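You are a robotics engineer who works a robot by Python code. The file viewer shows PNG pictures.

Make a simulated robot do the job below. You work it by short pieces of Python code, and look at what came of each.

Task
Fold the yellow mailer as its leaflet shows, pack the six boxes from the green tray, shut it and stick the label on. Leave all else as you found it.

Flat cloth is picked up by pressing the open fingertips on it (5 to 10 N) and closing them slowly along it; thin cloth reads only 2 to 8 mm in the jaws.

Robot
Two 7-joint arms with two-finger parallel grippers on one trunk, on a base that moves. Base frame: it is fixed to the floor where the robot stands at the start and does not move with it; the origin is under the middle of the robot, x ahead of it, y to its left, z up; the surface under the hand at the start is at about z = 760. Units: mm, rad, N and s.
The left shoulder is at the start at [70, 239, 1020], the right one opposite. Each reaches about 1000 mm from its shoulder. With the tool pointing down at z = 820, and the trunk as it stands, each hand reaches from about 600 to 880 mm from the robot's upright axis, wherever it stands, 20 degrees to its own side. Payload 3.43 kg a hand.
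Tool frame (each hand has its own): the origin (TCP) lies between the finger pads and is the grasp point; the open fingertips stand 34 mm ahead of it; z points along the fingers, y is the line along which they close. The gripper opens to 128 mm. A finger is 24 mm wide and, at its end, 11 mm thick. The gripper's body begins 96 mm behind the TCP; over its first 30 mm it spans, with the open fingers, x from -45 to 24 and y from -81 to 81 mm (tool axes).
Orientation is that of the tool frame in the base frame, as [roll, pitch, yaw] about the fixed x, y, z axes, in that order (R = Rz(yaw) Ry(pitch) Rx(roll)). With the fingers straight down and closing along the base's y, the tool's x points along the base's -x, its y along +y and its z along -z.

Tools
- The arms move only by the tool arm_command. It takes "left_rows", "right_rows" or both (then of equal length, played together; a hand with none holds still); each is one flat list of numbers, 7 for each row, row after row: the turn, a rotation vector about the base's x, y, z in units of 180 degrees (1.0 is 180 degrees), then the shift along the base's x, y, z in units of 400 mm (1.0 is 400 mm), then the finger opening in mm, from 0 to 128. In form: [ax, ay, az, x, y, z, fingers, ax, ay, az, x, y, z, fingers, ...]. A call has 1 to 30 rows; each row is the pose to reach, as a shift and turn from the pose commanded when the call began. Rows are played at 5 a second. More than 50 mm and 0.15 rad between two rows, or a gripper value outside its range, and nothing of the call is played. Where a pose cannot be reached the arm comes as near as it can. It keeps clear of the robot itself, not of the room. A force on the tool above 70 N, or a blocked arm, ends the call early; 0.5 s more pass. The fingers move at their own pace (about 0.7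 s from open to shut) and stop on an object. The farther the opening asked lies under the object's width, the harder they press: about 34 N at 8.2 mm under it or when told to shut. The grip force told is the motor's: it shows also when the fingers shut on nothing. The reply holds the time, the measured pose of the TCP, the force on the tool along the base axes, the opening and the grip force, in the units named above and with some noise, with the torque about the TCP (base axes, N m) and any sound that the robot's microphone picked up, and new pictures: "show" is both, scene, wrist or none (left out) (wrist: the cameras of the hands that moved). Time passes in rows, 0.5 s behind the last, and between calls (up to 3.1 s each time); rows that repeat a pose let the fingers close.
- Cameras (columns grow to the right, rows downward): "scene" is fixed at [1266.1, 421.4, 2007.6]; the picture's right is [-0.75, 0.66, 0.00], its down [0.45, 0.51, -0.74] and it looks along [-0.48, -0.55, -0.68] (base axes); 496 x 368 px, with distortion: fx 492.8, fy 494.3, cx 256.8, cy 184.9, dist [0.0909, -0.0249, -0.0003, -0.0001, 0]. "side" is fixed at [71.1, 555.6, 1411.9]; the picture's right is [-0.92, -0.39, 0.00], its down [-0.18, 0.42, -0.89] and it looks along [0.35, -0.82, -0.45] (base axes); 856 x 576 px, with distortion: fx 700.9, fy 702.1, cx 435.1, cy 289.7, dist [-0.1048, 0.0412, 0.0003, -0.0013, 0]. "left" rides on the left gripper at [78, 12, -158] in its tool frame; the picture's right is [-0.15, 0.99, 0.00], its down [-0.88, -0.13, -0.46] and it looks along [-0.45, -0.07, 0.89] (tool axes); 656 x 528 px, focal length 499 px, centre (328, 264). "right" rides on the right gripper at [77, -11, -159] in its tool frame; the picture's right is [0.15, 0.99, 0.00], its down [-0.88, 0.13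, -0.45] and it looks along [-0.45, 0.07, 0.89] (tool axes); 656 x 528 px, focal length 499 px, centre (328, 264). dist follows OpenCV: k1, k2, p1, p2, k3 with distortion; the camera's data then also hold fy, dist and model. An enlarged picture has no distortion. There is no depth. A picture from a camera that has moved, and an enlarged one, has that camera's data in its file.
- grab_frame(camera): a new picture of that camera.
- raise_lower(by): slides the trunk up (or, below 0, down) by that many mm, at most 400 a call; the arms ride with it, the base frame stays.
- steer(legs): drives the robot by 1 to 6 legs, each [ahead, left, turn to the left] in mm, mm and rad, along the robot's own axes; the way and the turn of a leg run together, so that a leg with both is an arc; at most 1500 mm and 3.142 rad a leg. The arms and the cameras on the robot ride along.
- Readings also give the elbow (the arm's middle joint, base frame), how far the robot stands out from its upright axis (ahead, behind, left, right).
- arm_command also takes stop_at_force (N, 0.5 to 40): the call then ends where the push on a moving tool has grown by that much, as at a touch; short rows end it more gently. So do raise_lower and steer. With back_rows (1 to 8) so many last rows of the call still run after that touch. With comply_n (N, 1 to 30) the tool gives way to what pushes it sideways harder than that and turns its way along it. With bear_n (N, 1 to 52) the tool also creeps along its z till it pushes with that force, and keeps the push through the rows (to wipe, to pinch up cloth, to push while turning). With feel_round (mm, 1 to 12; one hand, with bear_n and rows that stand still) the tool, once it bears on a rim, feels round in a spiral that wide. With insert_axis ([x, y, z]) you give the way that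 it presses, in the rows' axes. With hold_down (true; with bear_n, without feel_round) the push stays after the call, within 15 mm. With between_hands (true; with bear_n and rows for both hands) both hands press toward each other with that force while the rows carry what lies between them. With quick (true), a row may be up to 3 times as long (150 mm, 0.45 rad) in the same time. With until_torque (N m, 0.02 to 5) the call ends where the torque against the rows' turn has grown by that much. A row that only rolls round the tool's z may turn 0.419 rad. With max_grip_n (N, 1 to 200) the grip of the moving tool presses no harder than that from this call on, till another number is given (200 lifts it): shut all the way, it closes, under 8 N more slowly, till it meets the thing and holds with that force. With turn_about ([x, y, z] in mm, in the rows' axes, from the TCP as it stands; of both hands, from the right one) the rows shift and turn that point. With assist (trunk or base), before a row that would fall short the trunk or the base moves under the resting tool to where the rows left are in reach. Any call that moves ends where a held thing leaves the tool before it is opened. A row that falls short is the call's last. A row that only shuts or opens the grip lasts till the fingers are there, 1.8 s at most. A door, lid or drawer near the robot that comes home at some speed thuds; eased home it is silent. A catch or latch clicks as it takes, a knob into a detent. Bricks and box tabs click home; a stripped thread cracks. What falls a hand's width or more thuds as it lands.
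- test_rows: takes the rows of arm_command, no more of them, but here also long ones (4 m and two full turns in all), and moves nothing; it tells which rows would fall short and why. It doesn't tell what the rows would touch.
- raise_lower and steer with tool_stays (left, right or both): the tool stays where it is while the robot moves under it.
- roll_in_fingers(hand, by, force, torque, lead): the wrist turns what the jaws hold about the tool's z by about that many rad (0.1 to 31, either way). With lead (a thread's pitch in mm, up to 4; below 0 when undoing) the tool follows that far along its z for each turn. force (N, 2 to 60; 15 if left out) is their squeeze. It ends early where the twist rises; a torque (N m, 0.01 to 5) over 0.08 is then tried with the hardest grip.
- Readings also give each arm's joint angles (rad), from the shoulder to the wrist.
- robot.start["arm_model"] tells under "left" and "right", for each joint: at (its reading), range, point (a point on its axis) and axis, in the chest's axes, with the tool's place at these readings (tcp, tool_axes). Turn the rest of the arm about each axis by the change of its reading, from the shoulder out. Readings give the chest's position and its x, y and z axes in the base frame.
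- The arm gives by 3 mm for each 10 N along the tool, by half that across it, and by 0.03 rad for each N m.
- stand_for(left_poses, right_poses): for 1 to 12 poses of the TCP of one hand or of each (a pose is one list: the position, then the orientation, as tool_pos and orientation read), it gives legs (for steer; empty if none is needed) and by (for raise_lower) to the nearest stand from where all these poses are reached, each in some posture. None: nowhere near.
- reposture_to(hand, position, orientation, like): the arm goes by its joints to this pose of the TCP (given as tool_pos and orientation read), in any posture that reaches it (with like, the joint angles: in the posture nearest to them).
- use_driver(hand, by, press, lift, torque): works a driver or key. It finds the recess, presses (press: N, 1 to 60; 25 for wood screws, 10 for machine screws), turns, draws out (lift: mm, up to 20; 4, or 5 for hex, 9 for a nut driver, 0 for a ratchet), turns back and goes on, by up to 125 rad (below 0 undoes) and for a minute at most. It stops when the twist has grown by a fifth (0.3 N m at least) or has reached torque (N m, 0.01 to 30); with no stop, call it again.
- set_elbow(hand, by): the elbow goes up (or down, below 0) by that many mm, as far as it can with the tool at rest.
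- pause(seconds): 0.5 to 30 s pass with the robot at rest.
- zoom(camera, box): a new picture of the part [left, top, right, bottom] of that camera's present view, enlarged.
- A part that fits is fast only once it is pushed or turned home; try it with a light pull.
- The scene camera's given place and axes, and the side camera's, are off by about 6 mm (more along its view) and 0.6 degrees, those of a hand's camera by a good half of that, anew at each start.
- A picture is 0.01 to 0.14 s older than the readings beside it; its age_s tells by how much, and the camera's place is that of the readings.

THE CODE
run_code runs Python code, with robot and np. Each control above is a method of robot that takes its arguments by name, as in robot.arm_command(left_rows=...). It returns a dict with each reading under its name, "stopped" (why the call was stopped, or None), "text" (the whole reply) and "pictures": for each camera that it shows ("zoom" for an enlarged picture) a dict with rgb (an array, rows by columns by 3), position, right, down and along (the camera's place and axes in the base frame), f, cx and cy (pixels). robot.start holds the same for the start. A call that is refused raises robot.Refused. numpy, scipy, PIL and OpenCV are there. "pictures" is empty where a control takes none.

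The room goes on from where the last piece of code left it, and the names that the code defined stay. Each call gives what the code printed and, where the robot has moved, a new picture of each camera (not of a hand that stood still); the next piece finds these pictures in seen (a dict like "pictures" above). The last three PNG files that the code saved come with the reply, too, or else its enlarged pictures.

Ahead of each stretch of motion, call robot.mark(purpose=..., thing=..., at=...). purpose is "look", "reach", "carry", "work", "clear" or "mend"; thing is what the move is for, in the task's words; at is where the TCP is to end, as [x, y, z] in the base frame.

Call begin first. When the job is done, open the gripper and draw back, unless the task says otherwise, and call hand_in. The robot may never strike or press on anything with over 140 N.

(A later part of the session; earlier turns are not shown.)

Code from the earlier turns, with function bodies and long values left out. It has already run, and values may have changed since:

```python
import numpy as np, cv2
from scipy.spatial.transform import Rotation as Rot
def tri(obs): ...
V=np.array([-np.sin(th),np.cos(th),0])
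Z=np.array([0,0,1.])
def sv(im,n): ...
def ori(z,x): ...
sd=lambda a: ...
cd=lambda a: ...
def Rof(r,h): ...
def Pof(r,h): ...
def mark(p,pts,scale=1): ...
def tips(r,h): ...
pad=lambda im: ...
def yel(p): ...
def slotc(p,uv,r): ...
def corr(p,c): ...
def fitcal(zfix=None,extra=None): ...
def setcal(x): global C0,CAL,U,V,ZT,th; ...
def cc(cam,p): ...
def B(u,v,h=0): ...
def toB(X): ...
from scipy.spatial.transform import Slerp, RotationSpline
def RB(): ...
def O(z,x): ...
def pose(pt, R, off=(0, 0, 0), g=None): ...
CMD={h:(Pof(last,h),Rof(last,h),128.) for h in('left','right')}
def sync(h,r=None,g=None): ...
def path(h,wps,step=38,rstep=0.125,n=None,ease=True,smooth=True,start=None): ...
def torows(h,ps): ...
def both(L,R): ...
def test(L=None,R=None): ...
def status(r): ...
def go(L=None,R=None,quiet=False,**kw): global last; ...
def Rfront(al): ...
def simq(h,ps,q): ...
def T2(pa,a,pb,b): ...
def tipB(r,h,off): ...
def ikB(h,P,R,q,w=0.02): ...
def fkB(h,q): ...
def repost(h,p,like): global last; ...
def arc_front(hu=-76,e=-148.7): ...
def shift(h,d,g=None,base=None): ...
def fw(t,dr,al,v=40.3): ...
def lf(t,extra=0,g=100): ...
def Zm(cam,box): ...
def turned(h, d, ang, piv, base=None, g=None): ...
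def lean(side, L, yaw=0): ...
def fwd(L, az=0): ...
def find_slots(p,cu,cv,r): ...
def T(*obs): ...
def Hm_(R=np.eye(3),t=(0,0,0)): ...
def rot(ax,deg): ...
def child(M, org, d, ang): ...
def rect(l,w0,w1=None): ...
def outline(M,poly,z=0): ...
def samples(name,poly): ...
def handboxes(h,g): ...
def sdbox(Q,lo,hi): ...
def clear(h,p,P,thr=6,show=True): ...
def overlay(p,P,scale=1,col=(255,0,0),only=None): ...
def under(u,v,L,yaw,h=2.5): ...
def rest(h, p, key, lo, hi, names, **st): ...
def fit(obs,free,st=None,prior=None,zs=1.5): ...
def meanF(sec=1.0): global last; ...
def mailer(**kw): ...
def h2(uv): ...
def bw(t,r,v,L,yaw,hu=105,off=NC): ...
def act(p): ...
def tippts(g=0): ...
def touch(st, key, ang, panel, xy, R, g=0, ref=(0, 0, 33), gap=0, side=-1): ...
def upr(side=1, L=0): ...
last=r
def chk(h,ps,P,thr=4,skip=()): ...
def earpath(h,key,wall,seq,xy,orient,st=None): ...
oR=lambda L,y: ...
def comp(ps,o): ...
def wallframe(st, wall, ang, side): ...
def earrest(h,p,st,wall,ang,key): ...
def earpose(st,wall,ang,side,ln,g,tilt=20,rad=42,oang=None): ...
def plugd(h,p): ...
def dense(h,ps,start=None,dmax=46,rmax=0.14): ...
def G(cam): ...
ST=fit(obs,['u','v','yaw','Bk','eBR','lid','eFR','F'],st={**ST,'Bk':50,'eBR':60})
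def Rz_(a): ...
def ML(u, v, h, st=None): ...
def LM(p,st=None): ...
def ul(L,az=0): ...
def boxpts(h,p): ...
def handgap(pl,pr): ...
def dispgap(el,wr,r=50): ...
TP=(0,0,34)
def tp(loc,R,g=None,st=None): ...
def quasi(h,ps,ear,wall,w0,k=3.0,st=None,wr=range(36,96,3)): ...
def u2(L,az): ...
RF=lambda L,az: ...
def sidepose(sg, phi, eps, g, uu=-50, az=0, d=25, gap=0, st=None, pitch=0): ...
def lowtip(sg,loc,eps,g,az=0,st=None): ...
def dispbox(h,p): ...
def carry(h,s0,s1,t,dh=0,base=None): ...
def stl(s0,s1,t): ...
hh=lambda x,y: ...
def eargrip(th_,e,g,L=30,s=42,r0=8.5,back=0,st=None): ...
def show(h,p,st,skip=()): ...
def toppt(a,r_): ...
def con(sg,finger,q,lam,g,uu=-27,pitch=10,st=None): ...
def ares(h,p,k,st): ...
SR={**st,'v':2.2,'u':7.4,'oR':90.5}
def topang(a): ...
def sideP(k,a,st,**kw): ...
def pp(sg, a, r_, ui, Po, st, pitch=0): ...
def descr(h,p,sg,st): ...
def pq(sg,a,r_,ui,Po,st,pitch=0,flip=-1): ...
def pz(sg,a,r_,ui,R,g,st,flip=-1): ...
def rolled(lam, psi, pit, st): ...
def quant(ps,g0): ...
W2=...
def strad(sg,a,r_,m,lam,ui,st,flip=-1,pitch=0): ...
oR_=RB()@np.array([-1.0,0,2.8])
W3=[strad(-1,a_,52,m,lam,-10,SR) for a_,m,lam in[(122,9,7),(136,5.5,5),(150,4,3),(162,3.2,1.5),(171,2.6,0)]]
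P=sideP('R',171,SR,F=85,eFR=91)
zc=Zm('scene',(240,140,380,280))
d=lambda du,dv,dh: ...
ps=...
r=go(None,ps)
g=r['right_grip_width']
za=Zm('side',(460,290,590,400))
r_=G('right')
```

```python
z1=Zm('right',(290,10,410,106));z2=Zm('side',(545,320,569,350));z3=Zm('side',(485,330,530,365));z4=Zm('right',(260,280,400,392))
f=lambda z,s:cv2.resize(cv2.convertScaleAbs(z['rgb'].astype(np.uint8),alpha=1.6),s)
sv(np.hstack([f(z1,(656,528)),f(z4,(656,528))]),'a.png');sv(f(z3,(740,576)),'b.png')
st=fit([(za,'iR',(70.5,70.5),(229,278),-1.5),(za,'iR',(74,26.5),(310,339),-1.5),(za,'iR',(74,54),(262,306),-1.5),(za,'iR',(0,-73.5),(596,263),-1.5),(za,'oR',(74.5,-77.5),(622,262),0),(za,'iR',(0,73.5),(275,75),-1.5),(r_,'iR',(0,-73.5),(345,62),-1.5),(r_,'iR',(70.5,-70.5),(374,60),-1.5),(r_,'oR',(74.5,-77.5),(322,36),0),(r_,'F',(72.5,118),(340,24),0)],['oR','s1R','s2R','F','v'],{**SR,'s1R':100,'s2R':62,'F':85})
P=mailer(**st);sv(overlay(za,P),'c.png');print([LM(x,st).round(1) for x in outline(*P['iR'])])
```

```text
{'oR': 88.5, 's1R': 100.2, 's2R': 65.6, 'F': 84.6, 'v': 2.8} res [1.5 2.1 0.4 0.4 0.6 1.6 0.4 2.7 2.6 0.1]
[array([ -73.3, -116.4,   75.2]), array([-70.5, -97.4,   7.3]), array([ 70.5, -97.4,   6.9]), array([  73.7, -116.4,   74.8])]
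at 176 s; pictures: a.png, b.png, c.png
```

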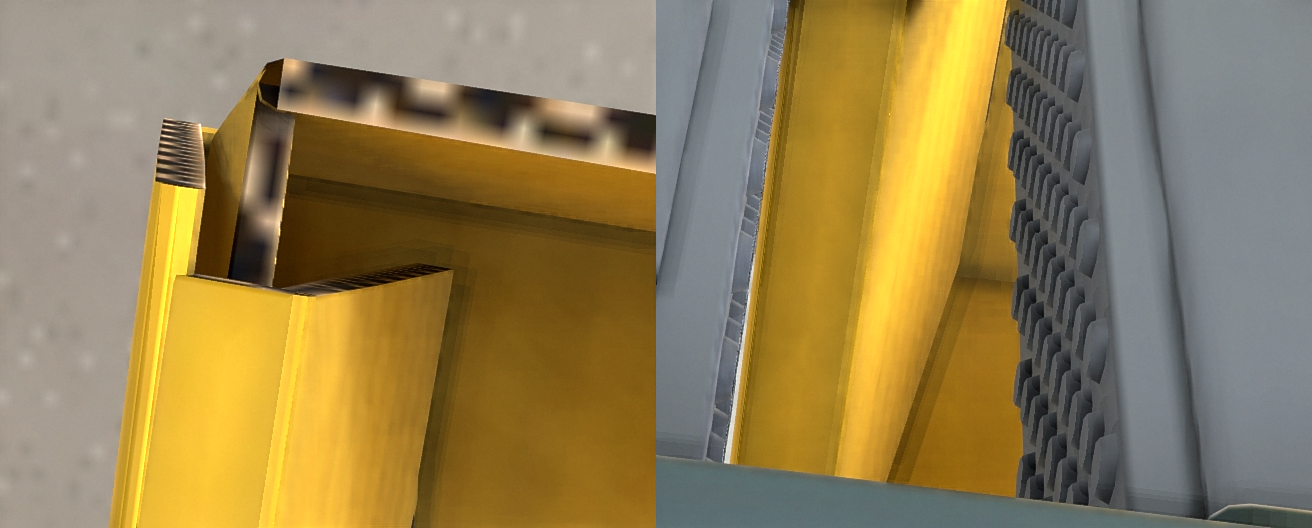

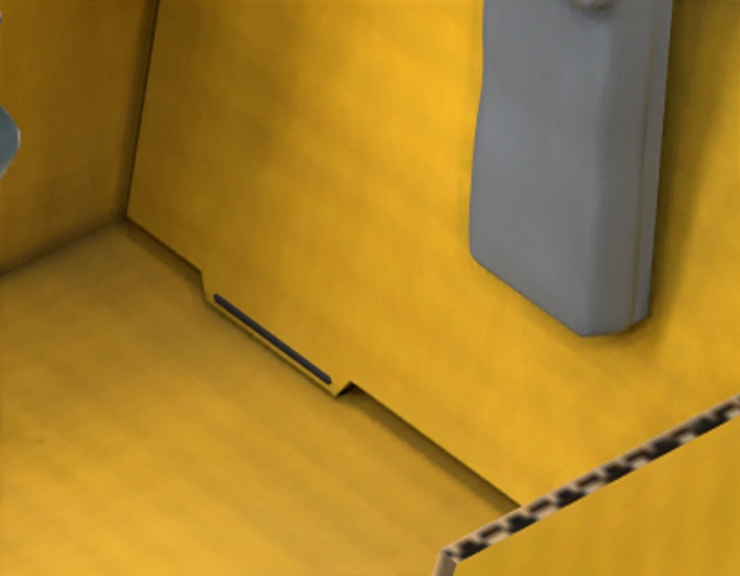

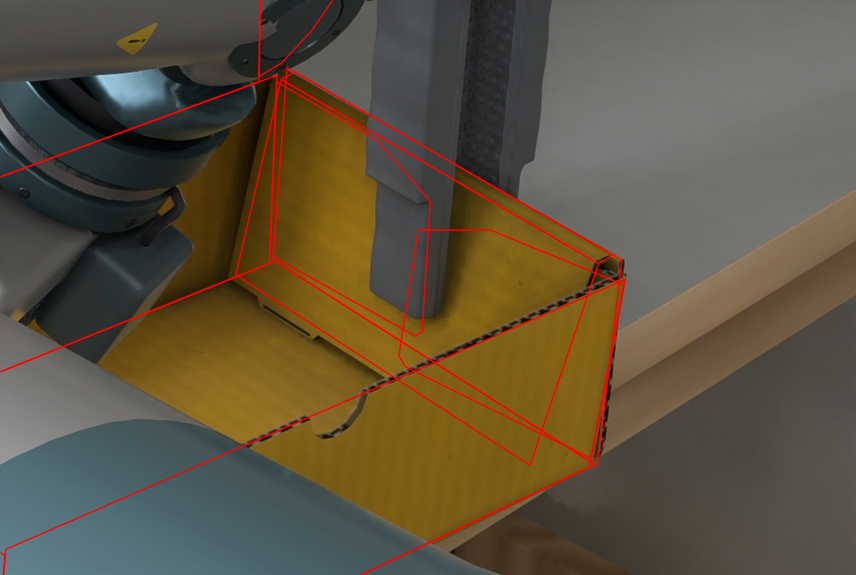

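```python
RS=W3[-1][1]
oR_=RB()@np.array([0,0.3,1.8])
def sp(vout,w,h_,g,uu=-10): return comp([pose(ML(uu,-(vout-w/2),h_,SR),RS,TP,g)],oR_)[0]
ps=[sp(122.6,24,34,26),sp(123,29,24,30),sp(123,32,12,34),sp(123,32,7.5,34),sp(122.5,26,7.5,22),sp(122.3,20,8,13),sp(122.3,14,8,5),sp(122.3,10,8,0),sp(122.3,10,8,0)]
robot.mark(purpose='work',thing='right inner wall (tabs into slots)',at=[float(v) for v in ps[-1][0]])
r=go(None,ps);g=r['right_grip_width']
print(LM(tipB(r,'right',(0,-g/2,34)),SR).round(1),LM(tipB(r,'right',(0,g/2,34)),SR).round(1))
za=Zm('side',(460,290,590,400));r_=G('right')
sv(cv2.convertScaleAbs(za['rgb'].astype(np.uint8),alpha=1.5),'a.png')
```

```text
left tcp [43.9 96.6 37.9] cmd [44.  96.3 37.9] z [ 0.469  0.143 -0.872] x [0.839 0.237 0.49 ] F [ 1.9  0.3 23. ] M [ 0.17 -0.09  0.05] w 2.4 gf 19.9 q [1.747, 0.236, -1.808, 1.909, -1.951, 1.531, 1.981]
right tcp [ -18.1 -111.6   44.6] cmd [ -17.2 -113.2   40.2] z [-0.006  0.001 -1.   ] x [-0.993  0.121  0.006] F [-1.9  0.7  2.9] M [-0.03 -0.11  0.01] w 8.7 gf 25.9 q [1.632, 0.737, -1.58, 1.983, -1.513, 1.585, -1.768]
t 178.0 chest [-117.1, -35.9, 1015.1] stopped: None ['left_still pressing with: 24', "right joints allow a turn about the tool's z of: [4.712, -1.222]"]
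[ -11.3 -120.4   10.6] [ -11.3 -111.7   10.6]
at 178 s; pictures: scene, right, side, a.png
```

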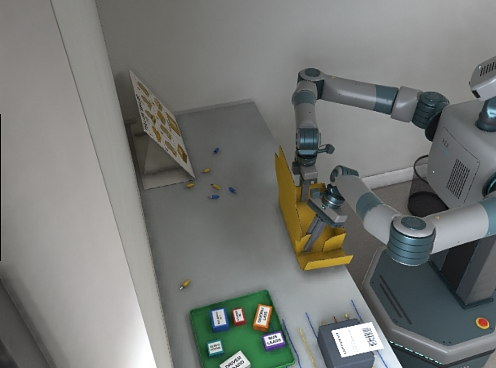

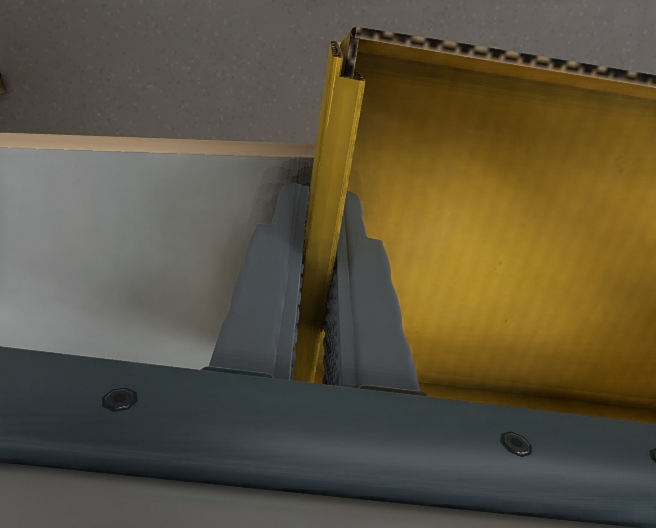

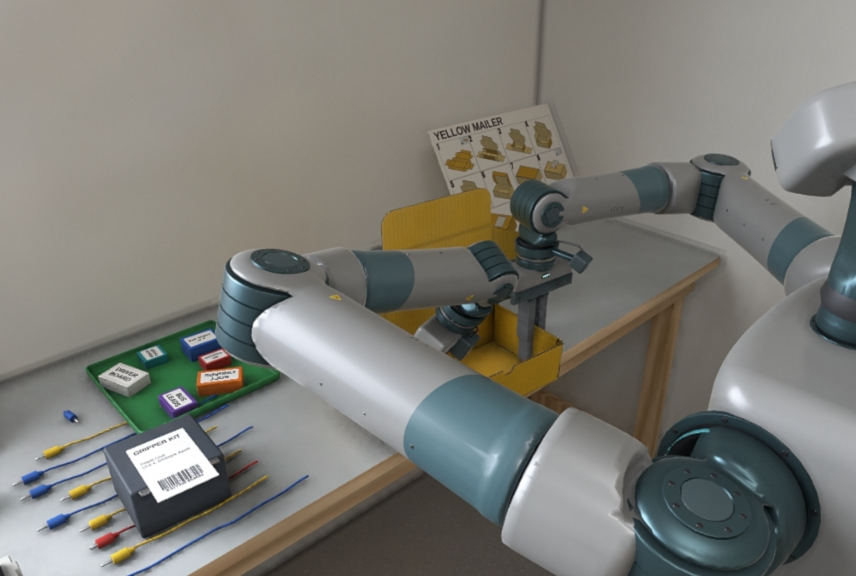

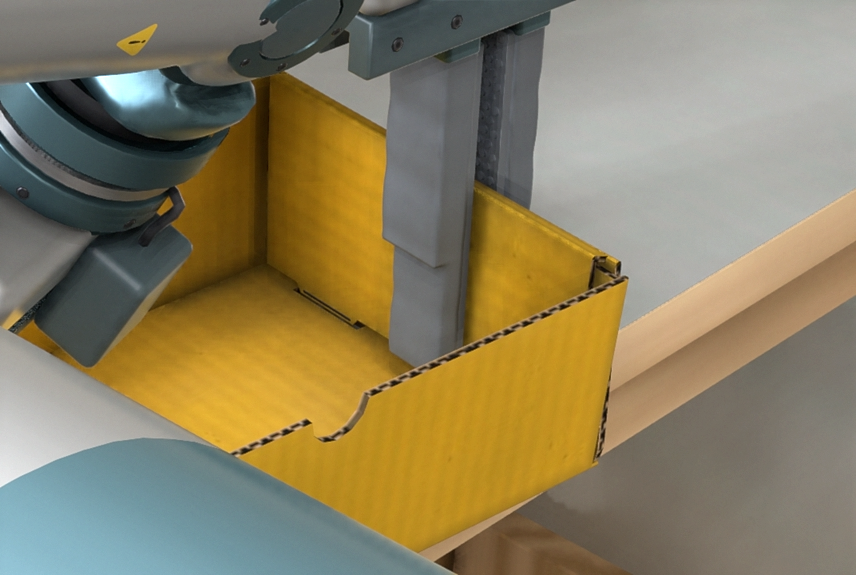

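```python
print([l for l in r['text'].split('\n') if 'ound' in l or 'lick' in l or 'hear' in l],[k for k in r.keys() if not k.startswith(('left','right'))])
z3=Zm('side',(495,335,525,357));z1=Zm('right',(300,20,410,108))
sv(f(z3,(785,576)),'b.png');sv(f(z1,(656,528)),'a.png')
```

```text
[] ['stopped', 'text', 'time', 'trunk travel left (down, up)', 'robot x, y, heading', 'stands out', 'chest position', 'chest axes', 'pictures']
at 178 s; pictures: b.png, a.png
```

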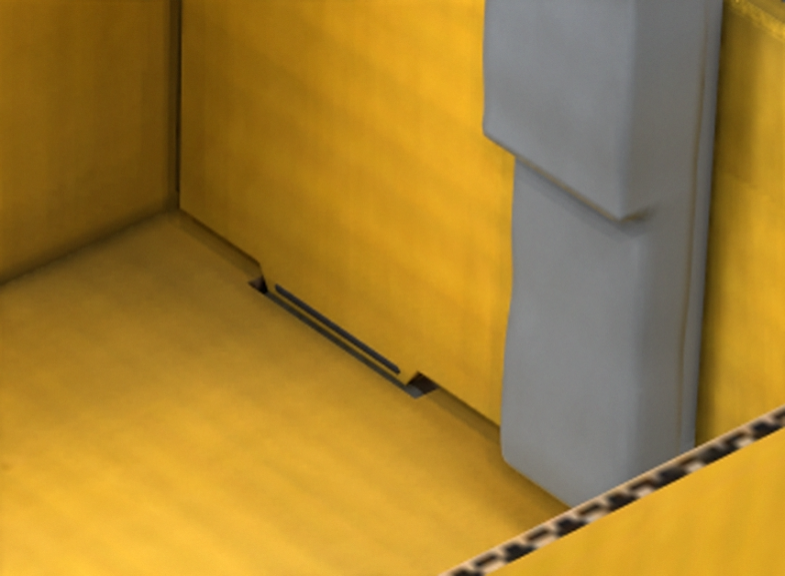

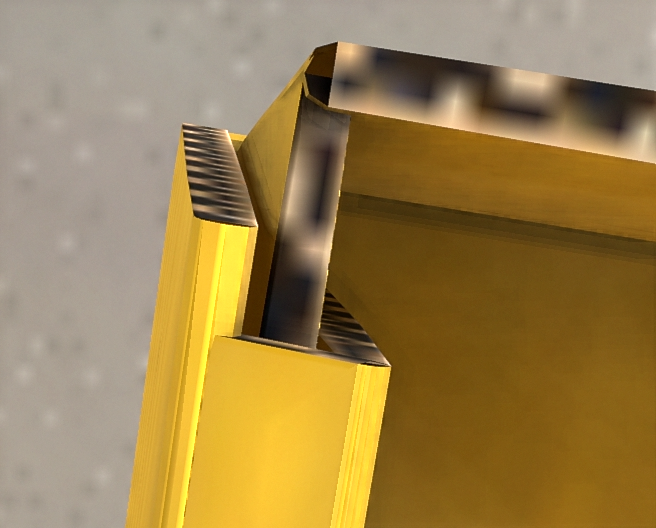

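```python
ps=[shift('right',(0,0,-dz),g=0) for dz in(3,7,11,14,16,16)]
robot.mark(purpose='work',thing='right inner wall (press down)',at=[float(v) for v in shift('right',(0,0,-4))[0]])
r=go(None,ps,max_grip_n=14,stop_at_force=38);g=r['right_grip_width']
print(LM(tipB(r,'right',(0,g/2,34)),SR).round(1),[l for l in r['text'].split('\n') if 'ound' in l or 'lick' in l or 'hear' in l])
z3=Zm('side',(495,335,525,357));sv(f(z3,(785,576)),'b.png')
```

```text
left tcp [43.9 96.6 37.9] cmd [44.  96.3 37.9] z [ 0.469  0.143 -0.872] x [0.839 0.237 0.49 ] F [ 1.   0.8 24.4] M [0.17 0.01 0.04] w 2.4 gf 19.6 q [1.744, 0.234, -1.81, 1.906, -1.953, 1.529, 1.977]
right tcp [ -16.8 -111.6   38.1] cmd [ -17.2 -113.2   24.2] z [ 0.005  0.005 -1.   ] x [-0.993  0.119 -0.004] F [-0.9 -0.6 23.3] M [-0.    0.08  0.1 ] w 9.3 gf 12.1 q [1.616, 0.74, -1.581, 1.983, -1.536, 1.571, -1.772]
t 179.4 chest [-119.4, -34.4, 1015.4] stopped: None ['left_still pressing with: 24', "right joints allow a turn about the tool's z of: [4.712, -1.222]", 'heard: click, click']
[  -9.6 -111.1    4.1] ['heard: click, click']
at 179 s; pictures: scene, right, side, b.png
```

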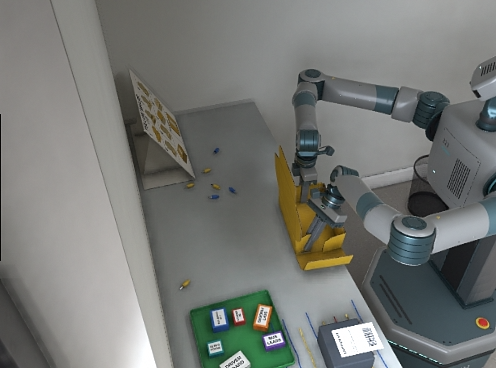

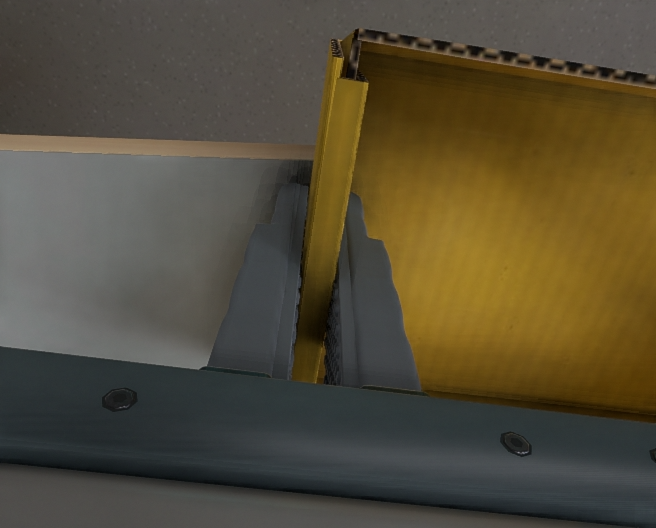

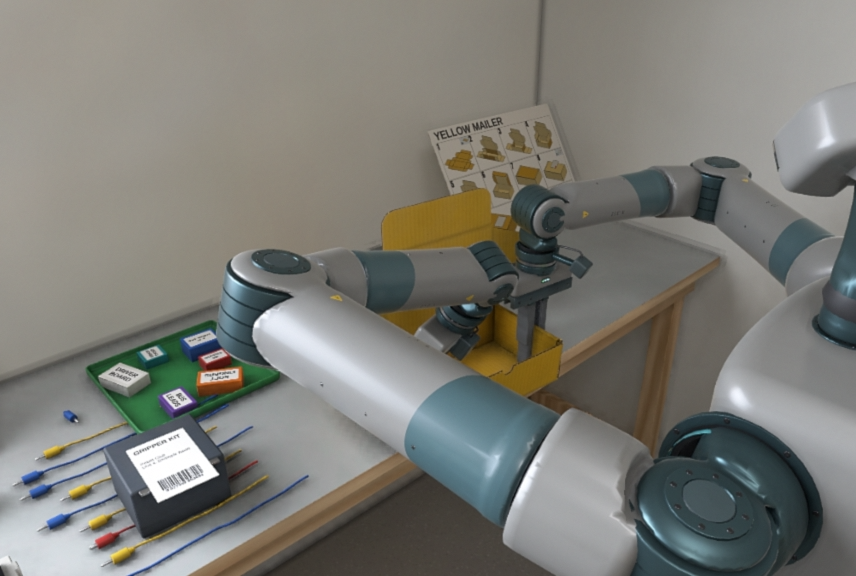

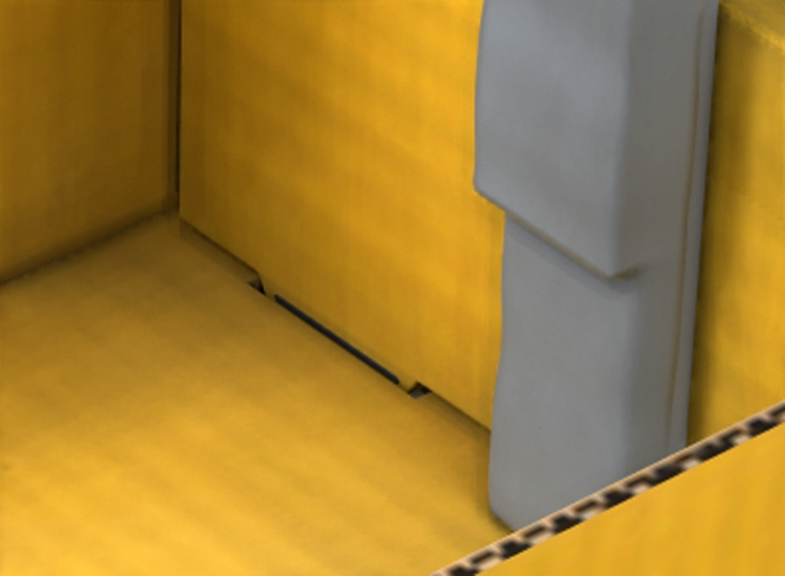

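```python
ST.update(oR=90,s1R=90,s2R=90,eFR=90,eBR=90,F=84.6)
zc=Zm('scene',(285,215,365,280));l_=G('left');za=Zm('side',(330,280,480,420))
P=mailer(**{**ST,'oL':15,'s1L':40,'s2L':5})
sv(overlay(zc,P,2),'b.png');sv(overlay(l_,P),'c.png');sv(overlay(za,P),'a.png')
```

```text
at 179 s; pictures: b.png, c.png, a.png
```

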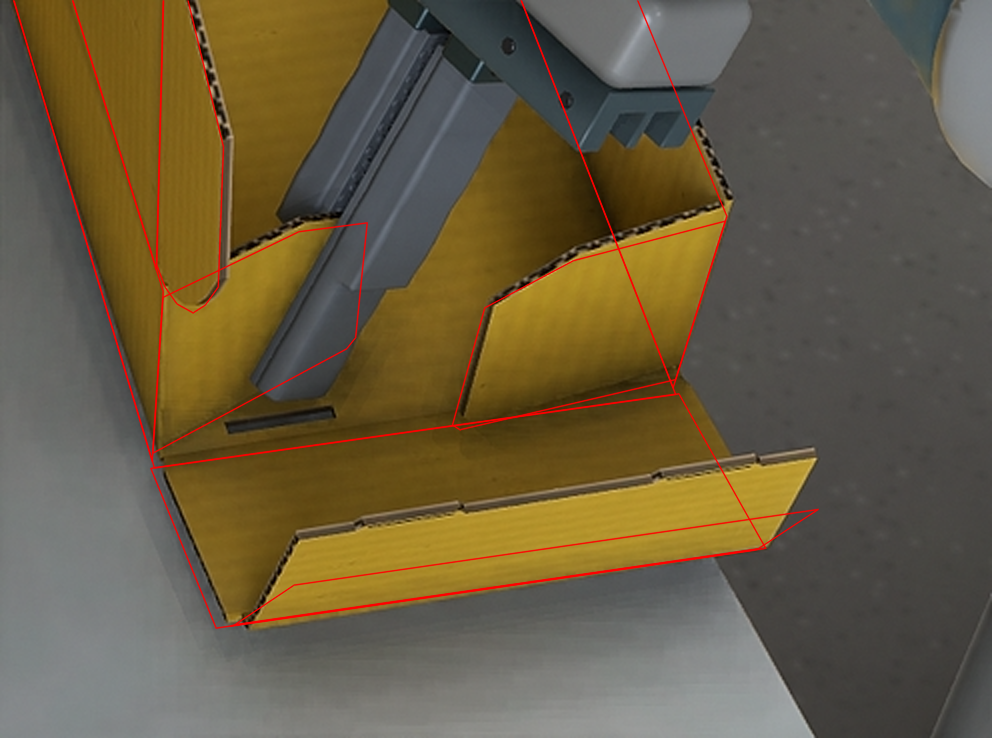

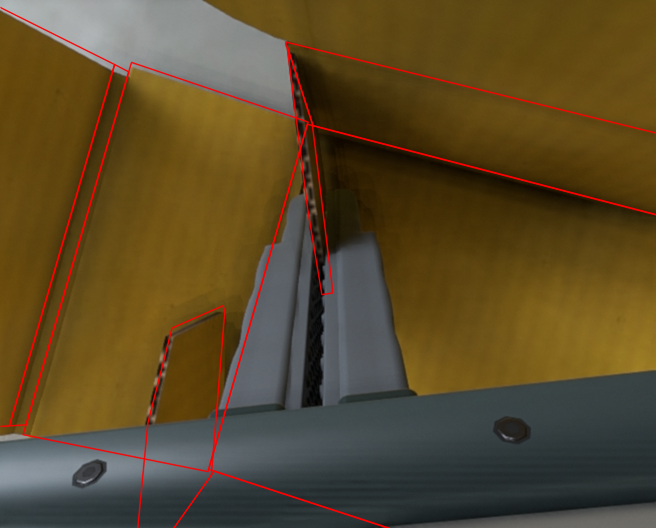

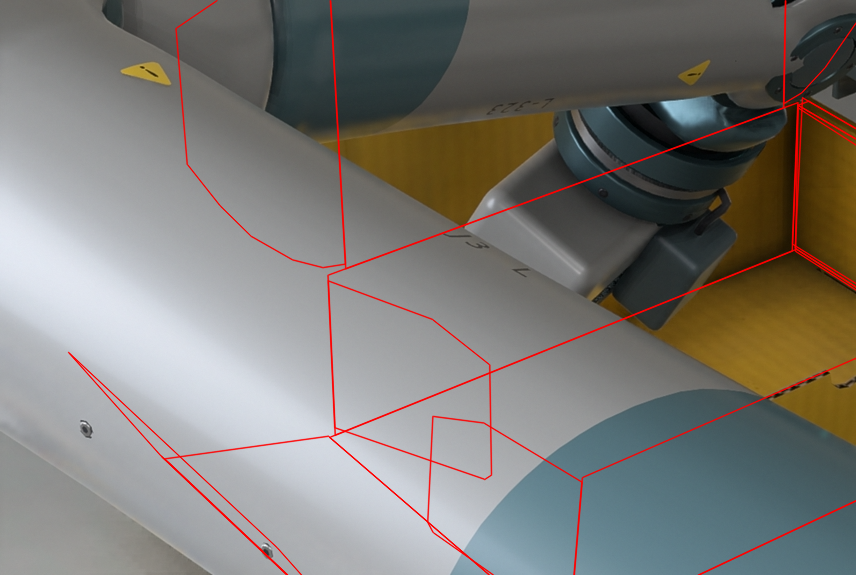

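```python
SLf=fit([(zc,'base',(40.4,114.45),hh(281,419)),(zc,'iL',(70.5,-70.5),hh(298,535),0),(zc,'iL',(70.5,70.5),hh(815,453),0),(zc,'iL',(0,-73.5),hh(247,625),0),(zc,'oL',(74.5,-77.5),hh(226,620),0),(zc,'oL',(0,-77.5),hh(162,468),0),(l_,'oL',(74.5,-77.5),(130,66),1.5),(l_,'oL',(74.5,77.5),(25,436),1.5),(l_,'eBL',(0,-70.5),(290,48),0),(zc,'F',(72.5,-118),hh(730,197),0),(zc,'eFL',(72,56),hh(488,303),0),(l_,'eFL',(72,56),(169,338),0)],['u','v','yaw','oL','s1L','eFL'],{**ST,'oL':15,'s1L':45,'s2L':8})
P=mailer(**SLf);sv(overlay(zc,P,2),'b.png');print([LM(x,SLf).round(1) for x in outline(*P['iL'])])
_hb=handboxes
def handboxes(h,g):
    d=_hb(h,g);d['conn']=((-78,-24,-172),(-45,24,-112));return d
```

```text
{'u': 7.2, 'v': 4.3, 'yaw': -6.4, 'oL': 14.6, 's1L': 47.0, 'eFL': 79.0} res [2.2 0.7 0.3 1.8 1.5 1.9 1.  4.  1.6 2.9 1.1 1.2]
[array([ 73.6, 195.4,  25.2]), array([ 70.8, 220. ,  91.3]), array([-70.2, 220. ,  91.7]), array([-73.4, 195.4,  25.6])]
at 179 s; pictures: b.png
```

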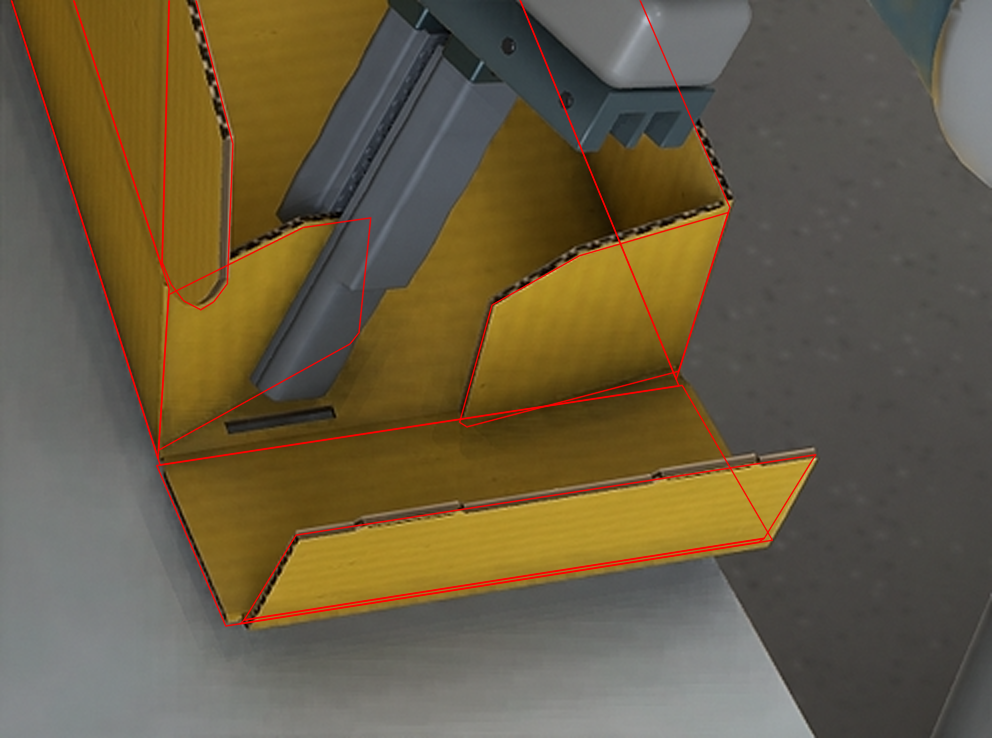

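```python
ST.update({k:SLf[k] for k in('u','v','yaw','oL','s1L','s2L','eFL')});ST.update(yaw=-6.8,v=4.6)
def RLs(lam,pit=0,az=0): return Rz_(ST['yaw']+az)@Rot.from_rotvec(V*np.radians(-pit)).as_matrix()@upr(1,lam)
def knee(phi,lam,g,a=55,r_=62,uu=-15,pit=0,gap=0):
    st={**ST,'oL':phi};P=sideP('L',a,st);P={k:P[k] for k in('oL','sL','iL')}
    e=np.array([cd(phi),sd(phi)]);n=np.array([sd(phi),-cd(phi)]);dd=30
    for it in range(8):
        q=np.array([120.5,1.5])+e*r_+n*dd;p=pose(ML(uu,*q),RLs(lam,pit),(0,-g/2,34),g)
        c=[x for x in clear('left',p,P,100) if x[0]!='table'];m=min(c,key=lambda x:x[2]);dd-=(m[2]-gap)*0.9
    return p,m
for phi,lam,g in[(15,47,0),(22,48,0),(32,50,0),(45,52,0),(58,54,0),(70,55,0),(80,55,26),(88,54,54)]:
    p,m=knee(phi,lam,g,r_=60 if phi>20 else 64);print(phi,LM(toB(p[0]+p[1]@[0,-g/2,34])).round(),m,[x for x in clear('left',p,mailer(**{**ST,'Bk':84.5,'oL':phi}),6) if x[0] not in('oL','sL','iL')])
g0=(CMD['left'][0]+Z*9,CMD['left'][1],24)
zl=CMD['left'][1][:,2];sl_=Slerp([0,1],Rot.from_matrix([CMD['left'][1],RLs(47)]))
w=[(g0[0]-zl*50+Z*10,g0[1],24),pose(ML(-18,105,118),sl_(.15).as_matrix(),TP,24),pose(ML(-25,195,140),sl_(.6).as_matrix(),TP,12),pose(ML(-18,258,105),sl_(.95).as_matrix(),TP,0),pose(ML(-15,232,50),RLs(47),TP,0)]
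pl=path('left',w,step=36,start=g0);print(len(pl))
print(chk('left',[shift('left',(0,0,-12),base=p) for p in pl],mailer(**{**ST,'eBL':100,'Bk':88}),6,skip=('base','table')),min(handgap(p,CMD['right']) for p in pl))
for o in simq('left',pl,last['left_joint angles'])[::3]: print(o,dispgap(o[2],o[3]))
t=test([g0,g0]+pl)
```

```text
15 [-15. 188.  -2.] ('oL', 'f+', -0.0) [('table', 'f+', -1.7), ('table', 'f-', -10.1)]
22 [-15. 183.   6.] ('oL', 'f+', 0.0) [('table', 'f-', -2.5)]
32 [-15. 180.  20.] ('oL', 'f+', 0.0) []
45 [-15. 172.  35.] ('oL', 'f+', -0.0) []
58 [-15. 163.  46.] ('oL', 'f+', -0.0) []
70 [-15. 151.  54.] ('oL', 'f+', 0.0) []
80 [-15. 147.  58.] ('sL', 'f+', 0.0) []
88 [-15. 124.  61.] ('oL', 'f-', 0.0) [('eFL', 'f-', -6.7)]
15
[(0, [('eBL', 'f-', -6.6), ('eBL', 'F-', -1.3)]), (1, [('eBL', 'f-', -6.2)])] 19.0
(array([ 1.79,  0.23, -1.8 ,  1.91, -1.89,  1.53,  1.97]), np.float64(0.0), array([-88., 390., 344.]), array([-74.,  60., 271.])) 230
(array([ 1.94,  0.35, -1.7 ,  2.05, -1.7 ,  1.47,  1.92]), np.float64(0.0), array([-116.,  442.,  400.]), array([-110.,  106.,  360.])) 289
(array([ 1.87,  0.68, -1.58,  2.08, -1.53,  1.28,  1.55]), np.float64(0.0), array([-166.,  567.,  359.]), array([-79., 241., 382.])) 270
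(array([ 1.7 ,  0.9 , -1.46,  1.91, -1.21,  1.2 ,  1.  ]), np.float64(0.0), array([-218.,  640.,  297.]), array([-17., 375., 360.])) 227
(array([ 1.49,  0.95, -1.39,  1.71, -0.96,  1.22,  0.56]), np.float64(0.0), array([-231.,  653.,  240.]), array([ 37., 450., 280.])) 146
every row is in reach
at 179 s; pictures: scene, side
```

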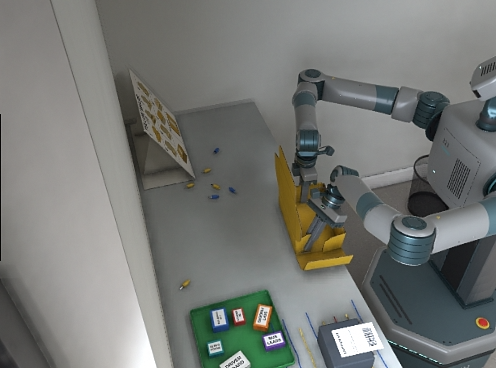

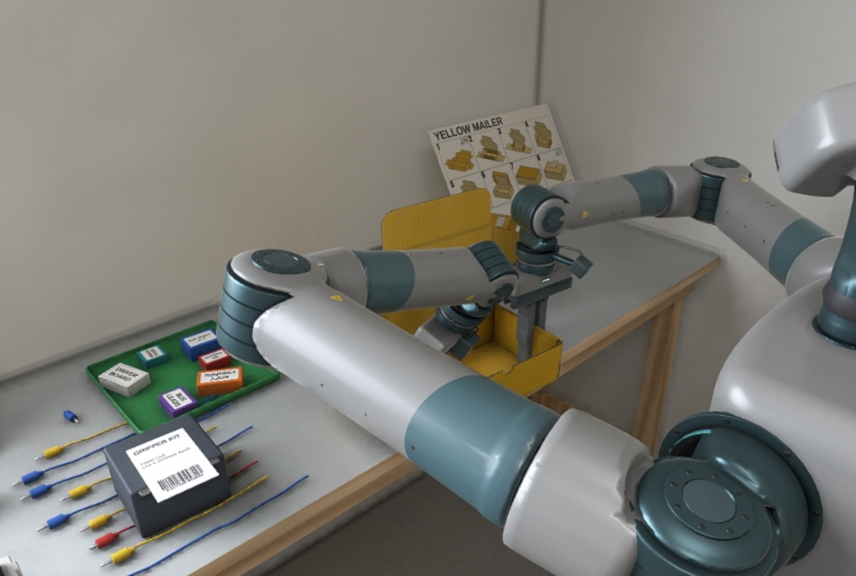

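```python
w[0]=(w[0][0]+V*12,w[0][1],24);w[1]=pose(ML(-14,122,118),sl_(.15).as_matrix(),TP,24);w[-1]=pose(ML(-15,228,44),RLs(47),TP,0)
pl=quant(path('left',w,step=36,start=g0),24);pl[-1]=(pl[-1][0],pl[-1][1],0);print([round(p[2]) for p in pl],min(handgap(p,CMD['right']) for p in pl))
robot.mark(purpose='reach',thing='left side wall',at=[float(v) for v in pl[-1][0]])
r=go([(g0[0],g0[1],0),g0]+pl,max_grip_n=200);print(LM(tipB(r,'left',TP)).round(1))
ST.update(Bk=84.5,eBL=73)
zc=Zm('scene',(255,185,375,275));l_=G('left');za=Zm('side',(330,250,600,450));P=mailer(**ST)
sv(overlay(zc,P,2),'b.png');sv(overlay(l_,P),'c.png');sv(overlay(za,P),'a.png')
```

```text
[24, 24, 24, 24, 24, 19, 19, 14, 14, 7, 4, 0, 0, 0, 0] 21.0
left tcp [ 21.8 257.   56. ] cmd [ 22.2 257.5  67.2] z [-0.098 -0.725 -0.682] x [ 0.992 -0.126 -0.008] F [ 0.4 -0.2  0.2] M [-0.01  0.02 -0.01] w 0.0 gf 26.2 q [1.354, 0.909, -1.363, 1.712, -1.005, 1.157, 0.522]
right tcp [ -16.7 -111.7   38. ] cmd [ -17.2 -113.2   24.2] z [ 0.005  0.005 -1.   ] x [-0.993  0.122 -0.004] F [-2.5 -2.7 24.6] M [0.14 0.27 0.11] w 9.3 gf 12.2 q [1.611, 0.744, -1.585, 1.988, -1.543, 1.564, -1.768]
t 184.3 chest [-117.3, -33.6, 1019.3] stopped: None ["left joints allow a turn about the tool's z of: [3.665, -3.142]"]
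[-15.8 227.4  32.8]
at 184 s; pictures: scene, left, side, b.png, c.png, a.png
```

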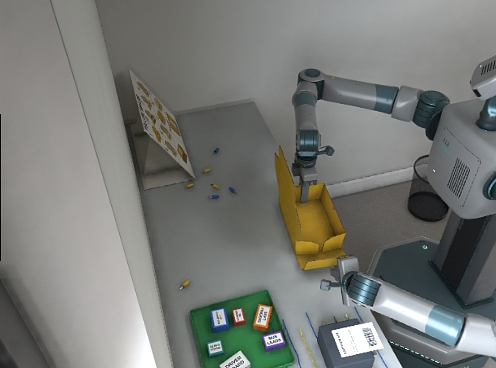

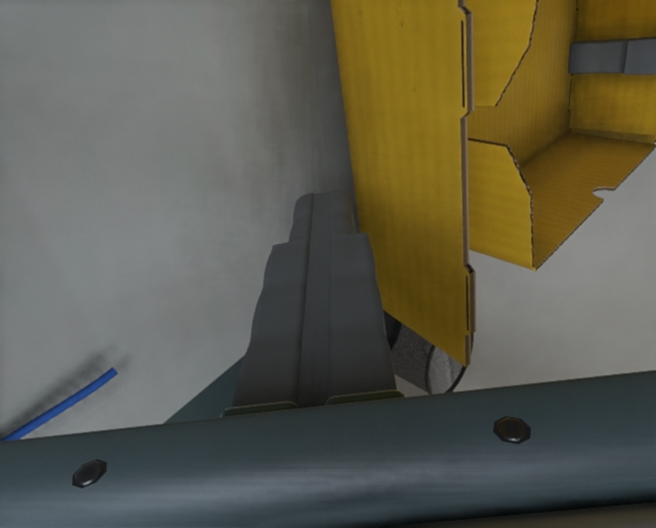

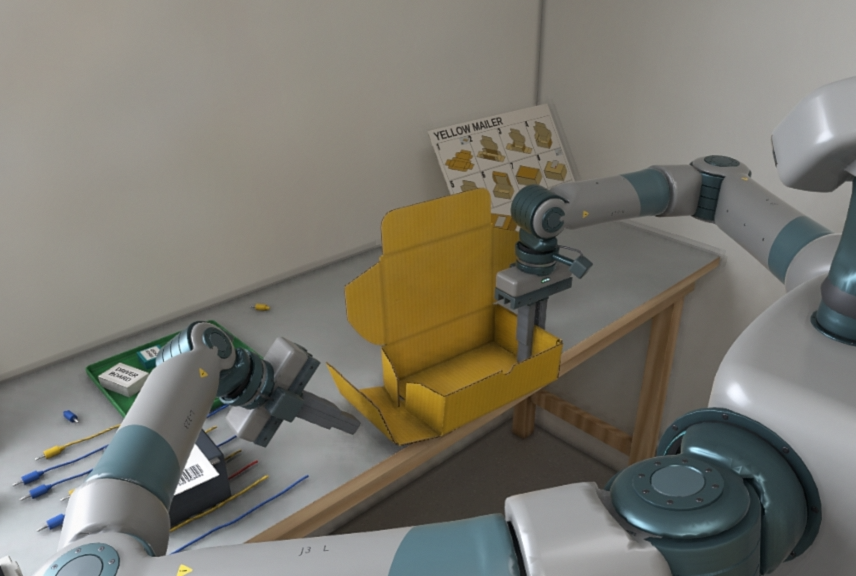

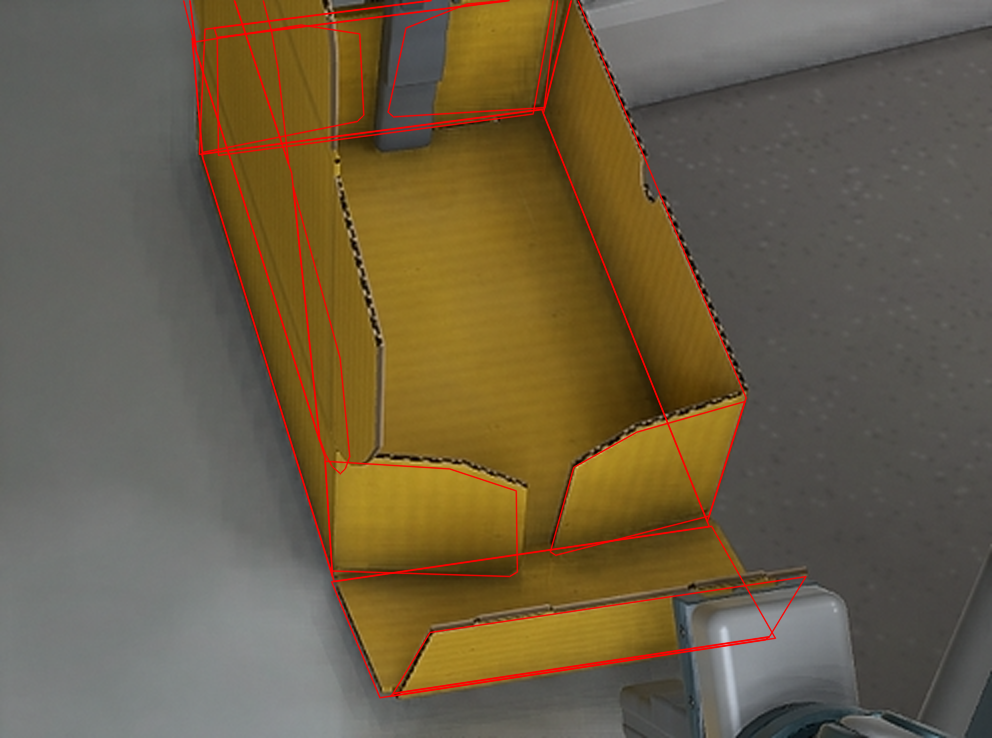

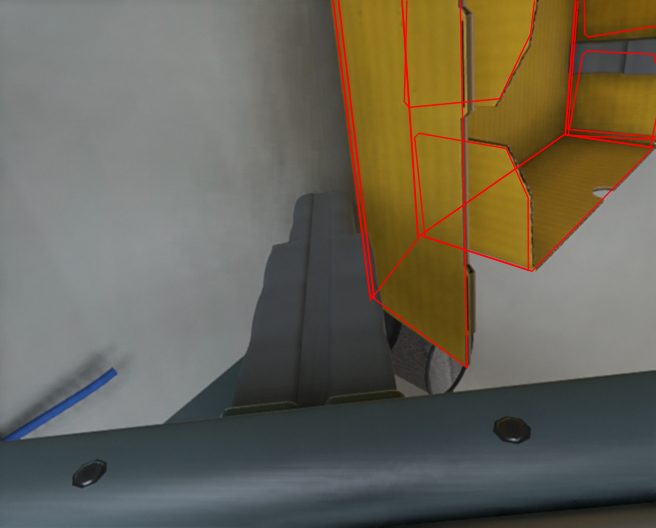

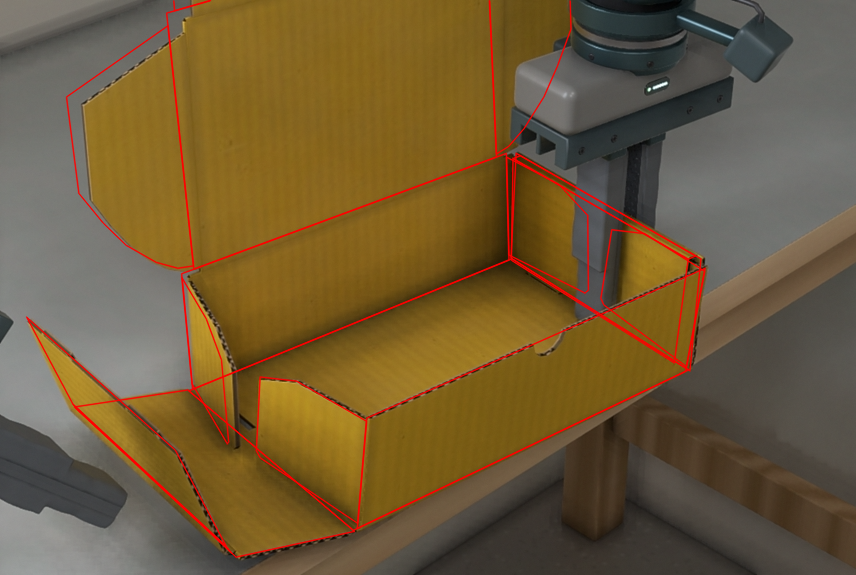

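```python
st=fit([(za,'dL',(64,-120),(84,104),0),(za,'dL',(64,-66),(88,198),0),(zc,'dL',(64,-120),hh(381,345),0),(zc,'dL',(0,-142),hh(339,178),0),(za,'eBL',(0,-70.5),(189,274),0),(zc,'eBL',(72,-56),hh(527,487),0),(za,'eBL',(72,-56),(235,366),0),(l_,'eBL',(72,-56),(497,105),0)],['Bk','lid','dL','eBL'],{**ST,'Bk':89})
ST.update({k:st[k] for k in('Bk','lid','dL','eBL')});P=mailer(**ST)
print([LM(x).round(1) for x in outline(*P['dL'])])
sync('left')
def qpose(v,h_,lam,g,uu=-15,pit=0): return pose(ML(uu,v,h_),RLs(lam,pit),(0,-g/2,34),g)
W=[qpose(208,13,47,0),qpose(194,10,47,0),qpose(183,14,48,0),qpose(177,24,50,0),qpose(169,37,52,0),qpose(159,48,54,0),qpose(147,56,55,0),qpose(136,60,55,24),qpose(124,62,54,54)]
pl=quant(path('left',W,step=13),0);print(len(pl),[round(p[2]) for p in pl],chk('left',pl,{k:P[k] for k in('dL','lid','F')},3),min(dispbox('left',p) for p in pl))
for o in simq('left',pl,last['left_joint angles'])[::3]: print(o,dispgap(o[2],o[3]))
```

```text
{'Bk': 87.8, 'lid': 0.4, 'dL': 0.1, 'eBL': 77.1} res [1.7 0.8 1.7 0.1 3.8 1.5 0.5 0.8]
[array([ 79.5, 110. ,  76.1]), array([ 79.6, 120. ,  78.1]), array([ 79.8, 133. ,  86. ]), array([ 80.4, 150. , 102. ]), array([ 80.9, 162. , 119. ]), array([ 81.6, 174. , 140. ]), array([ 83.5, 174.1, 194. ]), array([ 84.3, 110.1, 216. ])]
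15 [0, 0, 0, 0, 0, 0, 0, 0, 0, 0, 13, 25, 38, 48, 54] [(3, [('table', 'f-', 1.7)])] 8
(array([ 1.35,  0.9 , -1.37,  1.71, -1.02,  1.14,  0.52]), np.float64(0.0), array([-217.,  639.,  200.]), array([ 44., 424., 210.])) 81
(array([ 1.33,  0.86, -1.39,  1.74, -1.06,  1.08,  0.57]), np.float64(0.0), array([-207.,  629.,  191.]), array([ 39., 397., 194.])) 67
(array([ 1.32,  0.85, -1.36,  1.75, -1.02,  1.05,  0.57]), np.float64(0.0), array([-203.,  624.,  188.]), array([ 38., 386., 202.])) 73
(array([ 1.32,  0.82, -1.33,  1.77, -0.98,  1.01,  0.6 ]), np.float64(0.0), array([-196.,  616.,  188.]), array([ 36., 371., 212.])) 81
(array([ 1.36,  0.78, -1.34,  1.79, -1.01,  0.99,  0.68]), np.float64(0.0), array([-181.,  603.,  199.]), array([ 33., 343., 233.])) 100
at 184 s; pictures: none, as the robot has not moved
```

```python
robot.mark(purpose='work',thing='left side wall',at=[float(v) for v in pl[-1][0]])
r=go(pl);g=r['left_grip_width'];print(LM(tipB(r,'left',(0,-g/2,34))).round(1),LM(tipB(r,'left',(0,g/2,34))).round(1))
zc=Zm('scene',(255,185,375,275));l_=G('left');za=Zm('side',(330,250,600,450));P=sideP('L',55,ST,oL=88,eFL=89,eBL=89)
sv(overlay(zc,P,2),'b.png');sv(overlay(l_,P),'c.png');sv(overlay(za,P),'a.png')
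```

```text
left tcp [  9.5 143.1 104.3] cmd [  8.4 141.1 103.8] z [-0.098 -0.803 -0.588] x [ 0.993 -0.119 -0.003] F [ 0.8  2.1 -0.4] M [0.06 0.01 0.  ] w 54.6 gf 0.7 q [1.379, 0.768, -1.337, 1.808, -1.03, 0.993, 0.73]
right tcp [ -16.6 -111.8   37.9] cmd [ -17.2 -113.2   24.2] z [ 0.004  0.005 -1.   ] x [-0.992  0.123 -0.003] F [-3.4 -2.8 23.7] M [ 0.13 -0.26 -0.08] w 9.3 gf 12.6 q [1.609, 0.745, -1.583, 1.988, -1.543, 1.562, -1.768]
t 187.8 chest [-117.1, -33.7, 1019.2] stopped: None ["left joints allow a turn about the tool's z of: [3.84, -3.316]"]
[-14.2 126.4  62.2] [-14.1  94.2 106.4]
at 188 s; pictures: scene, left, side, b.png, c.png, a.png
```

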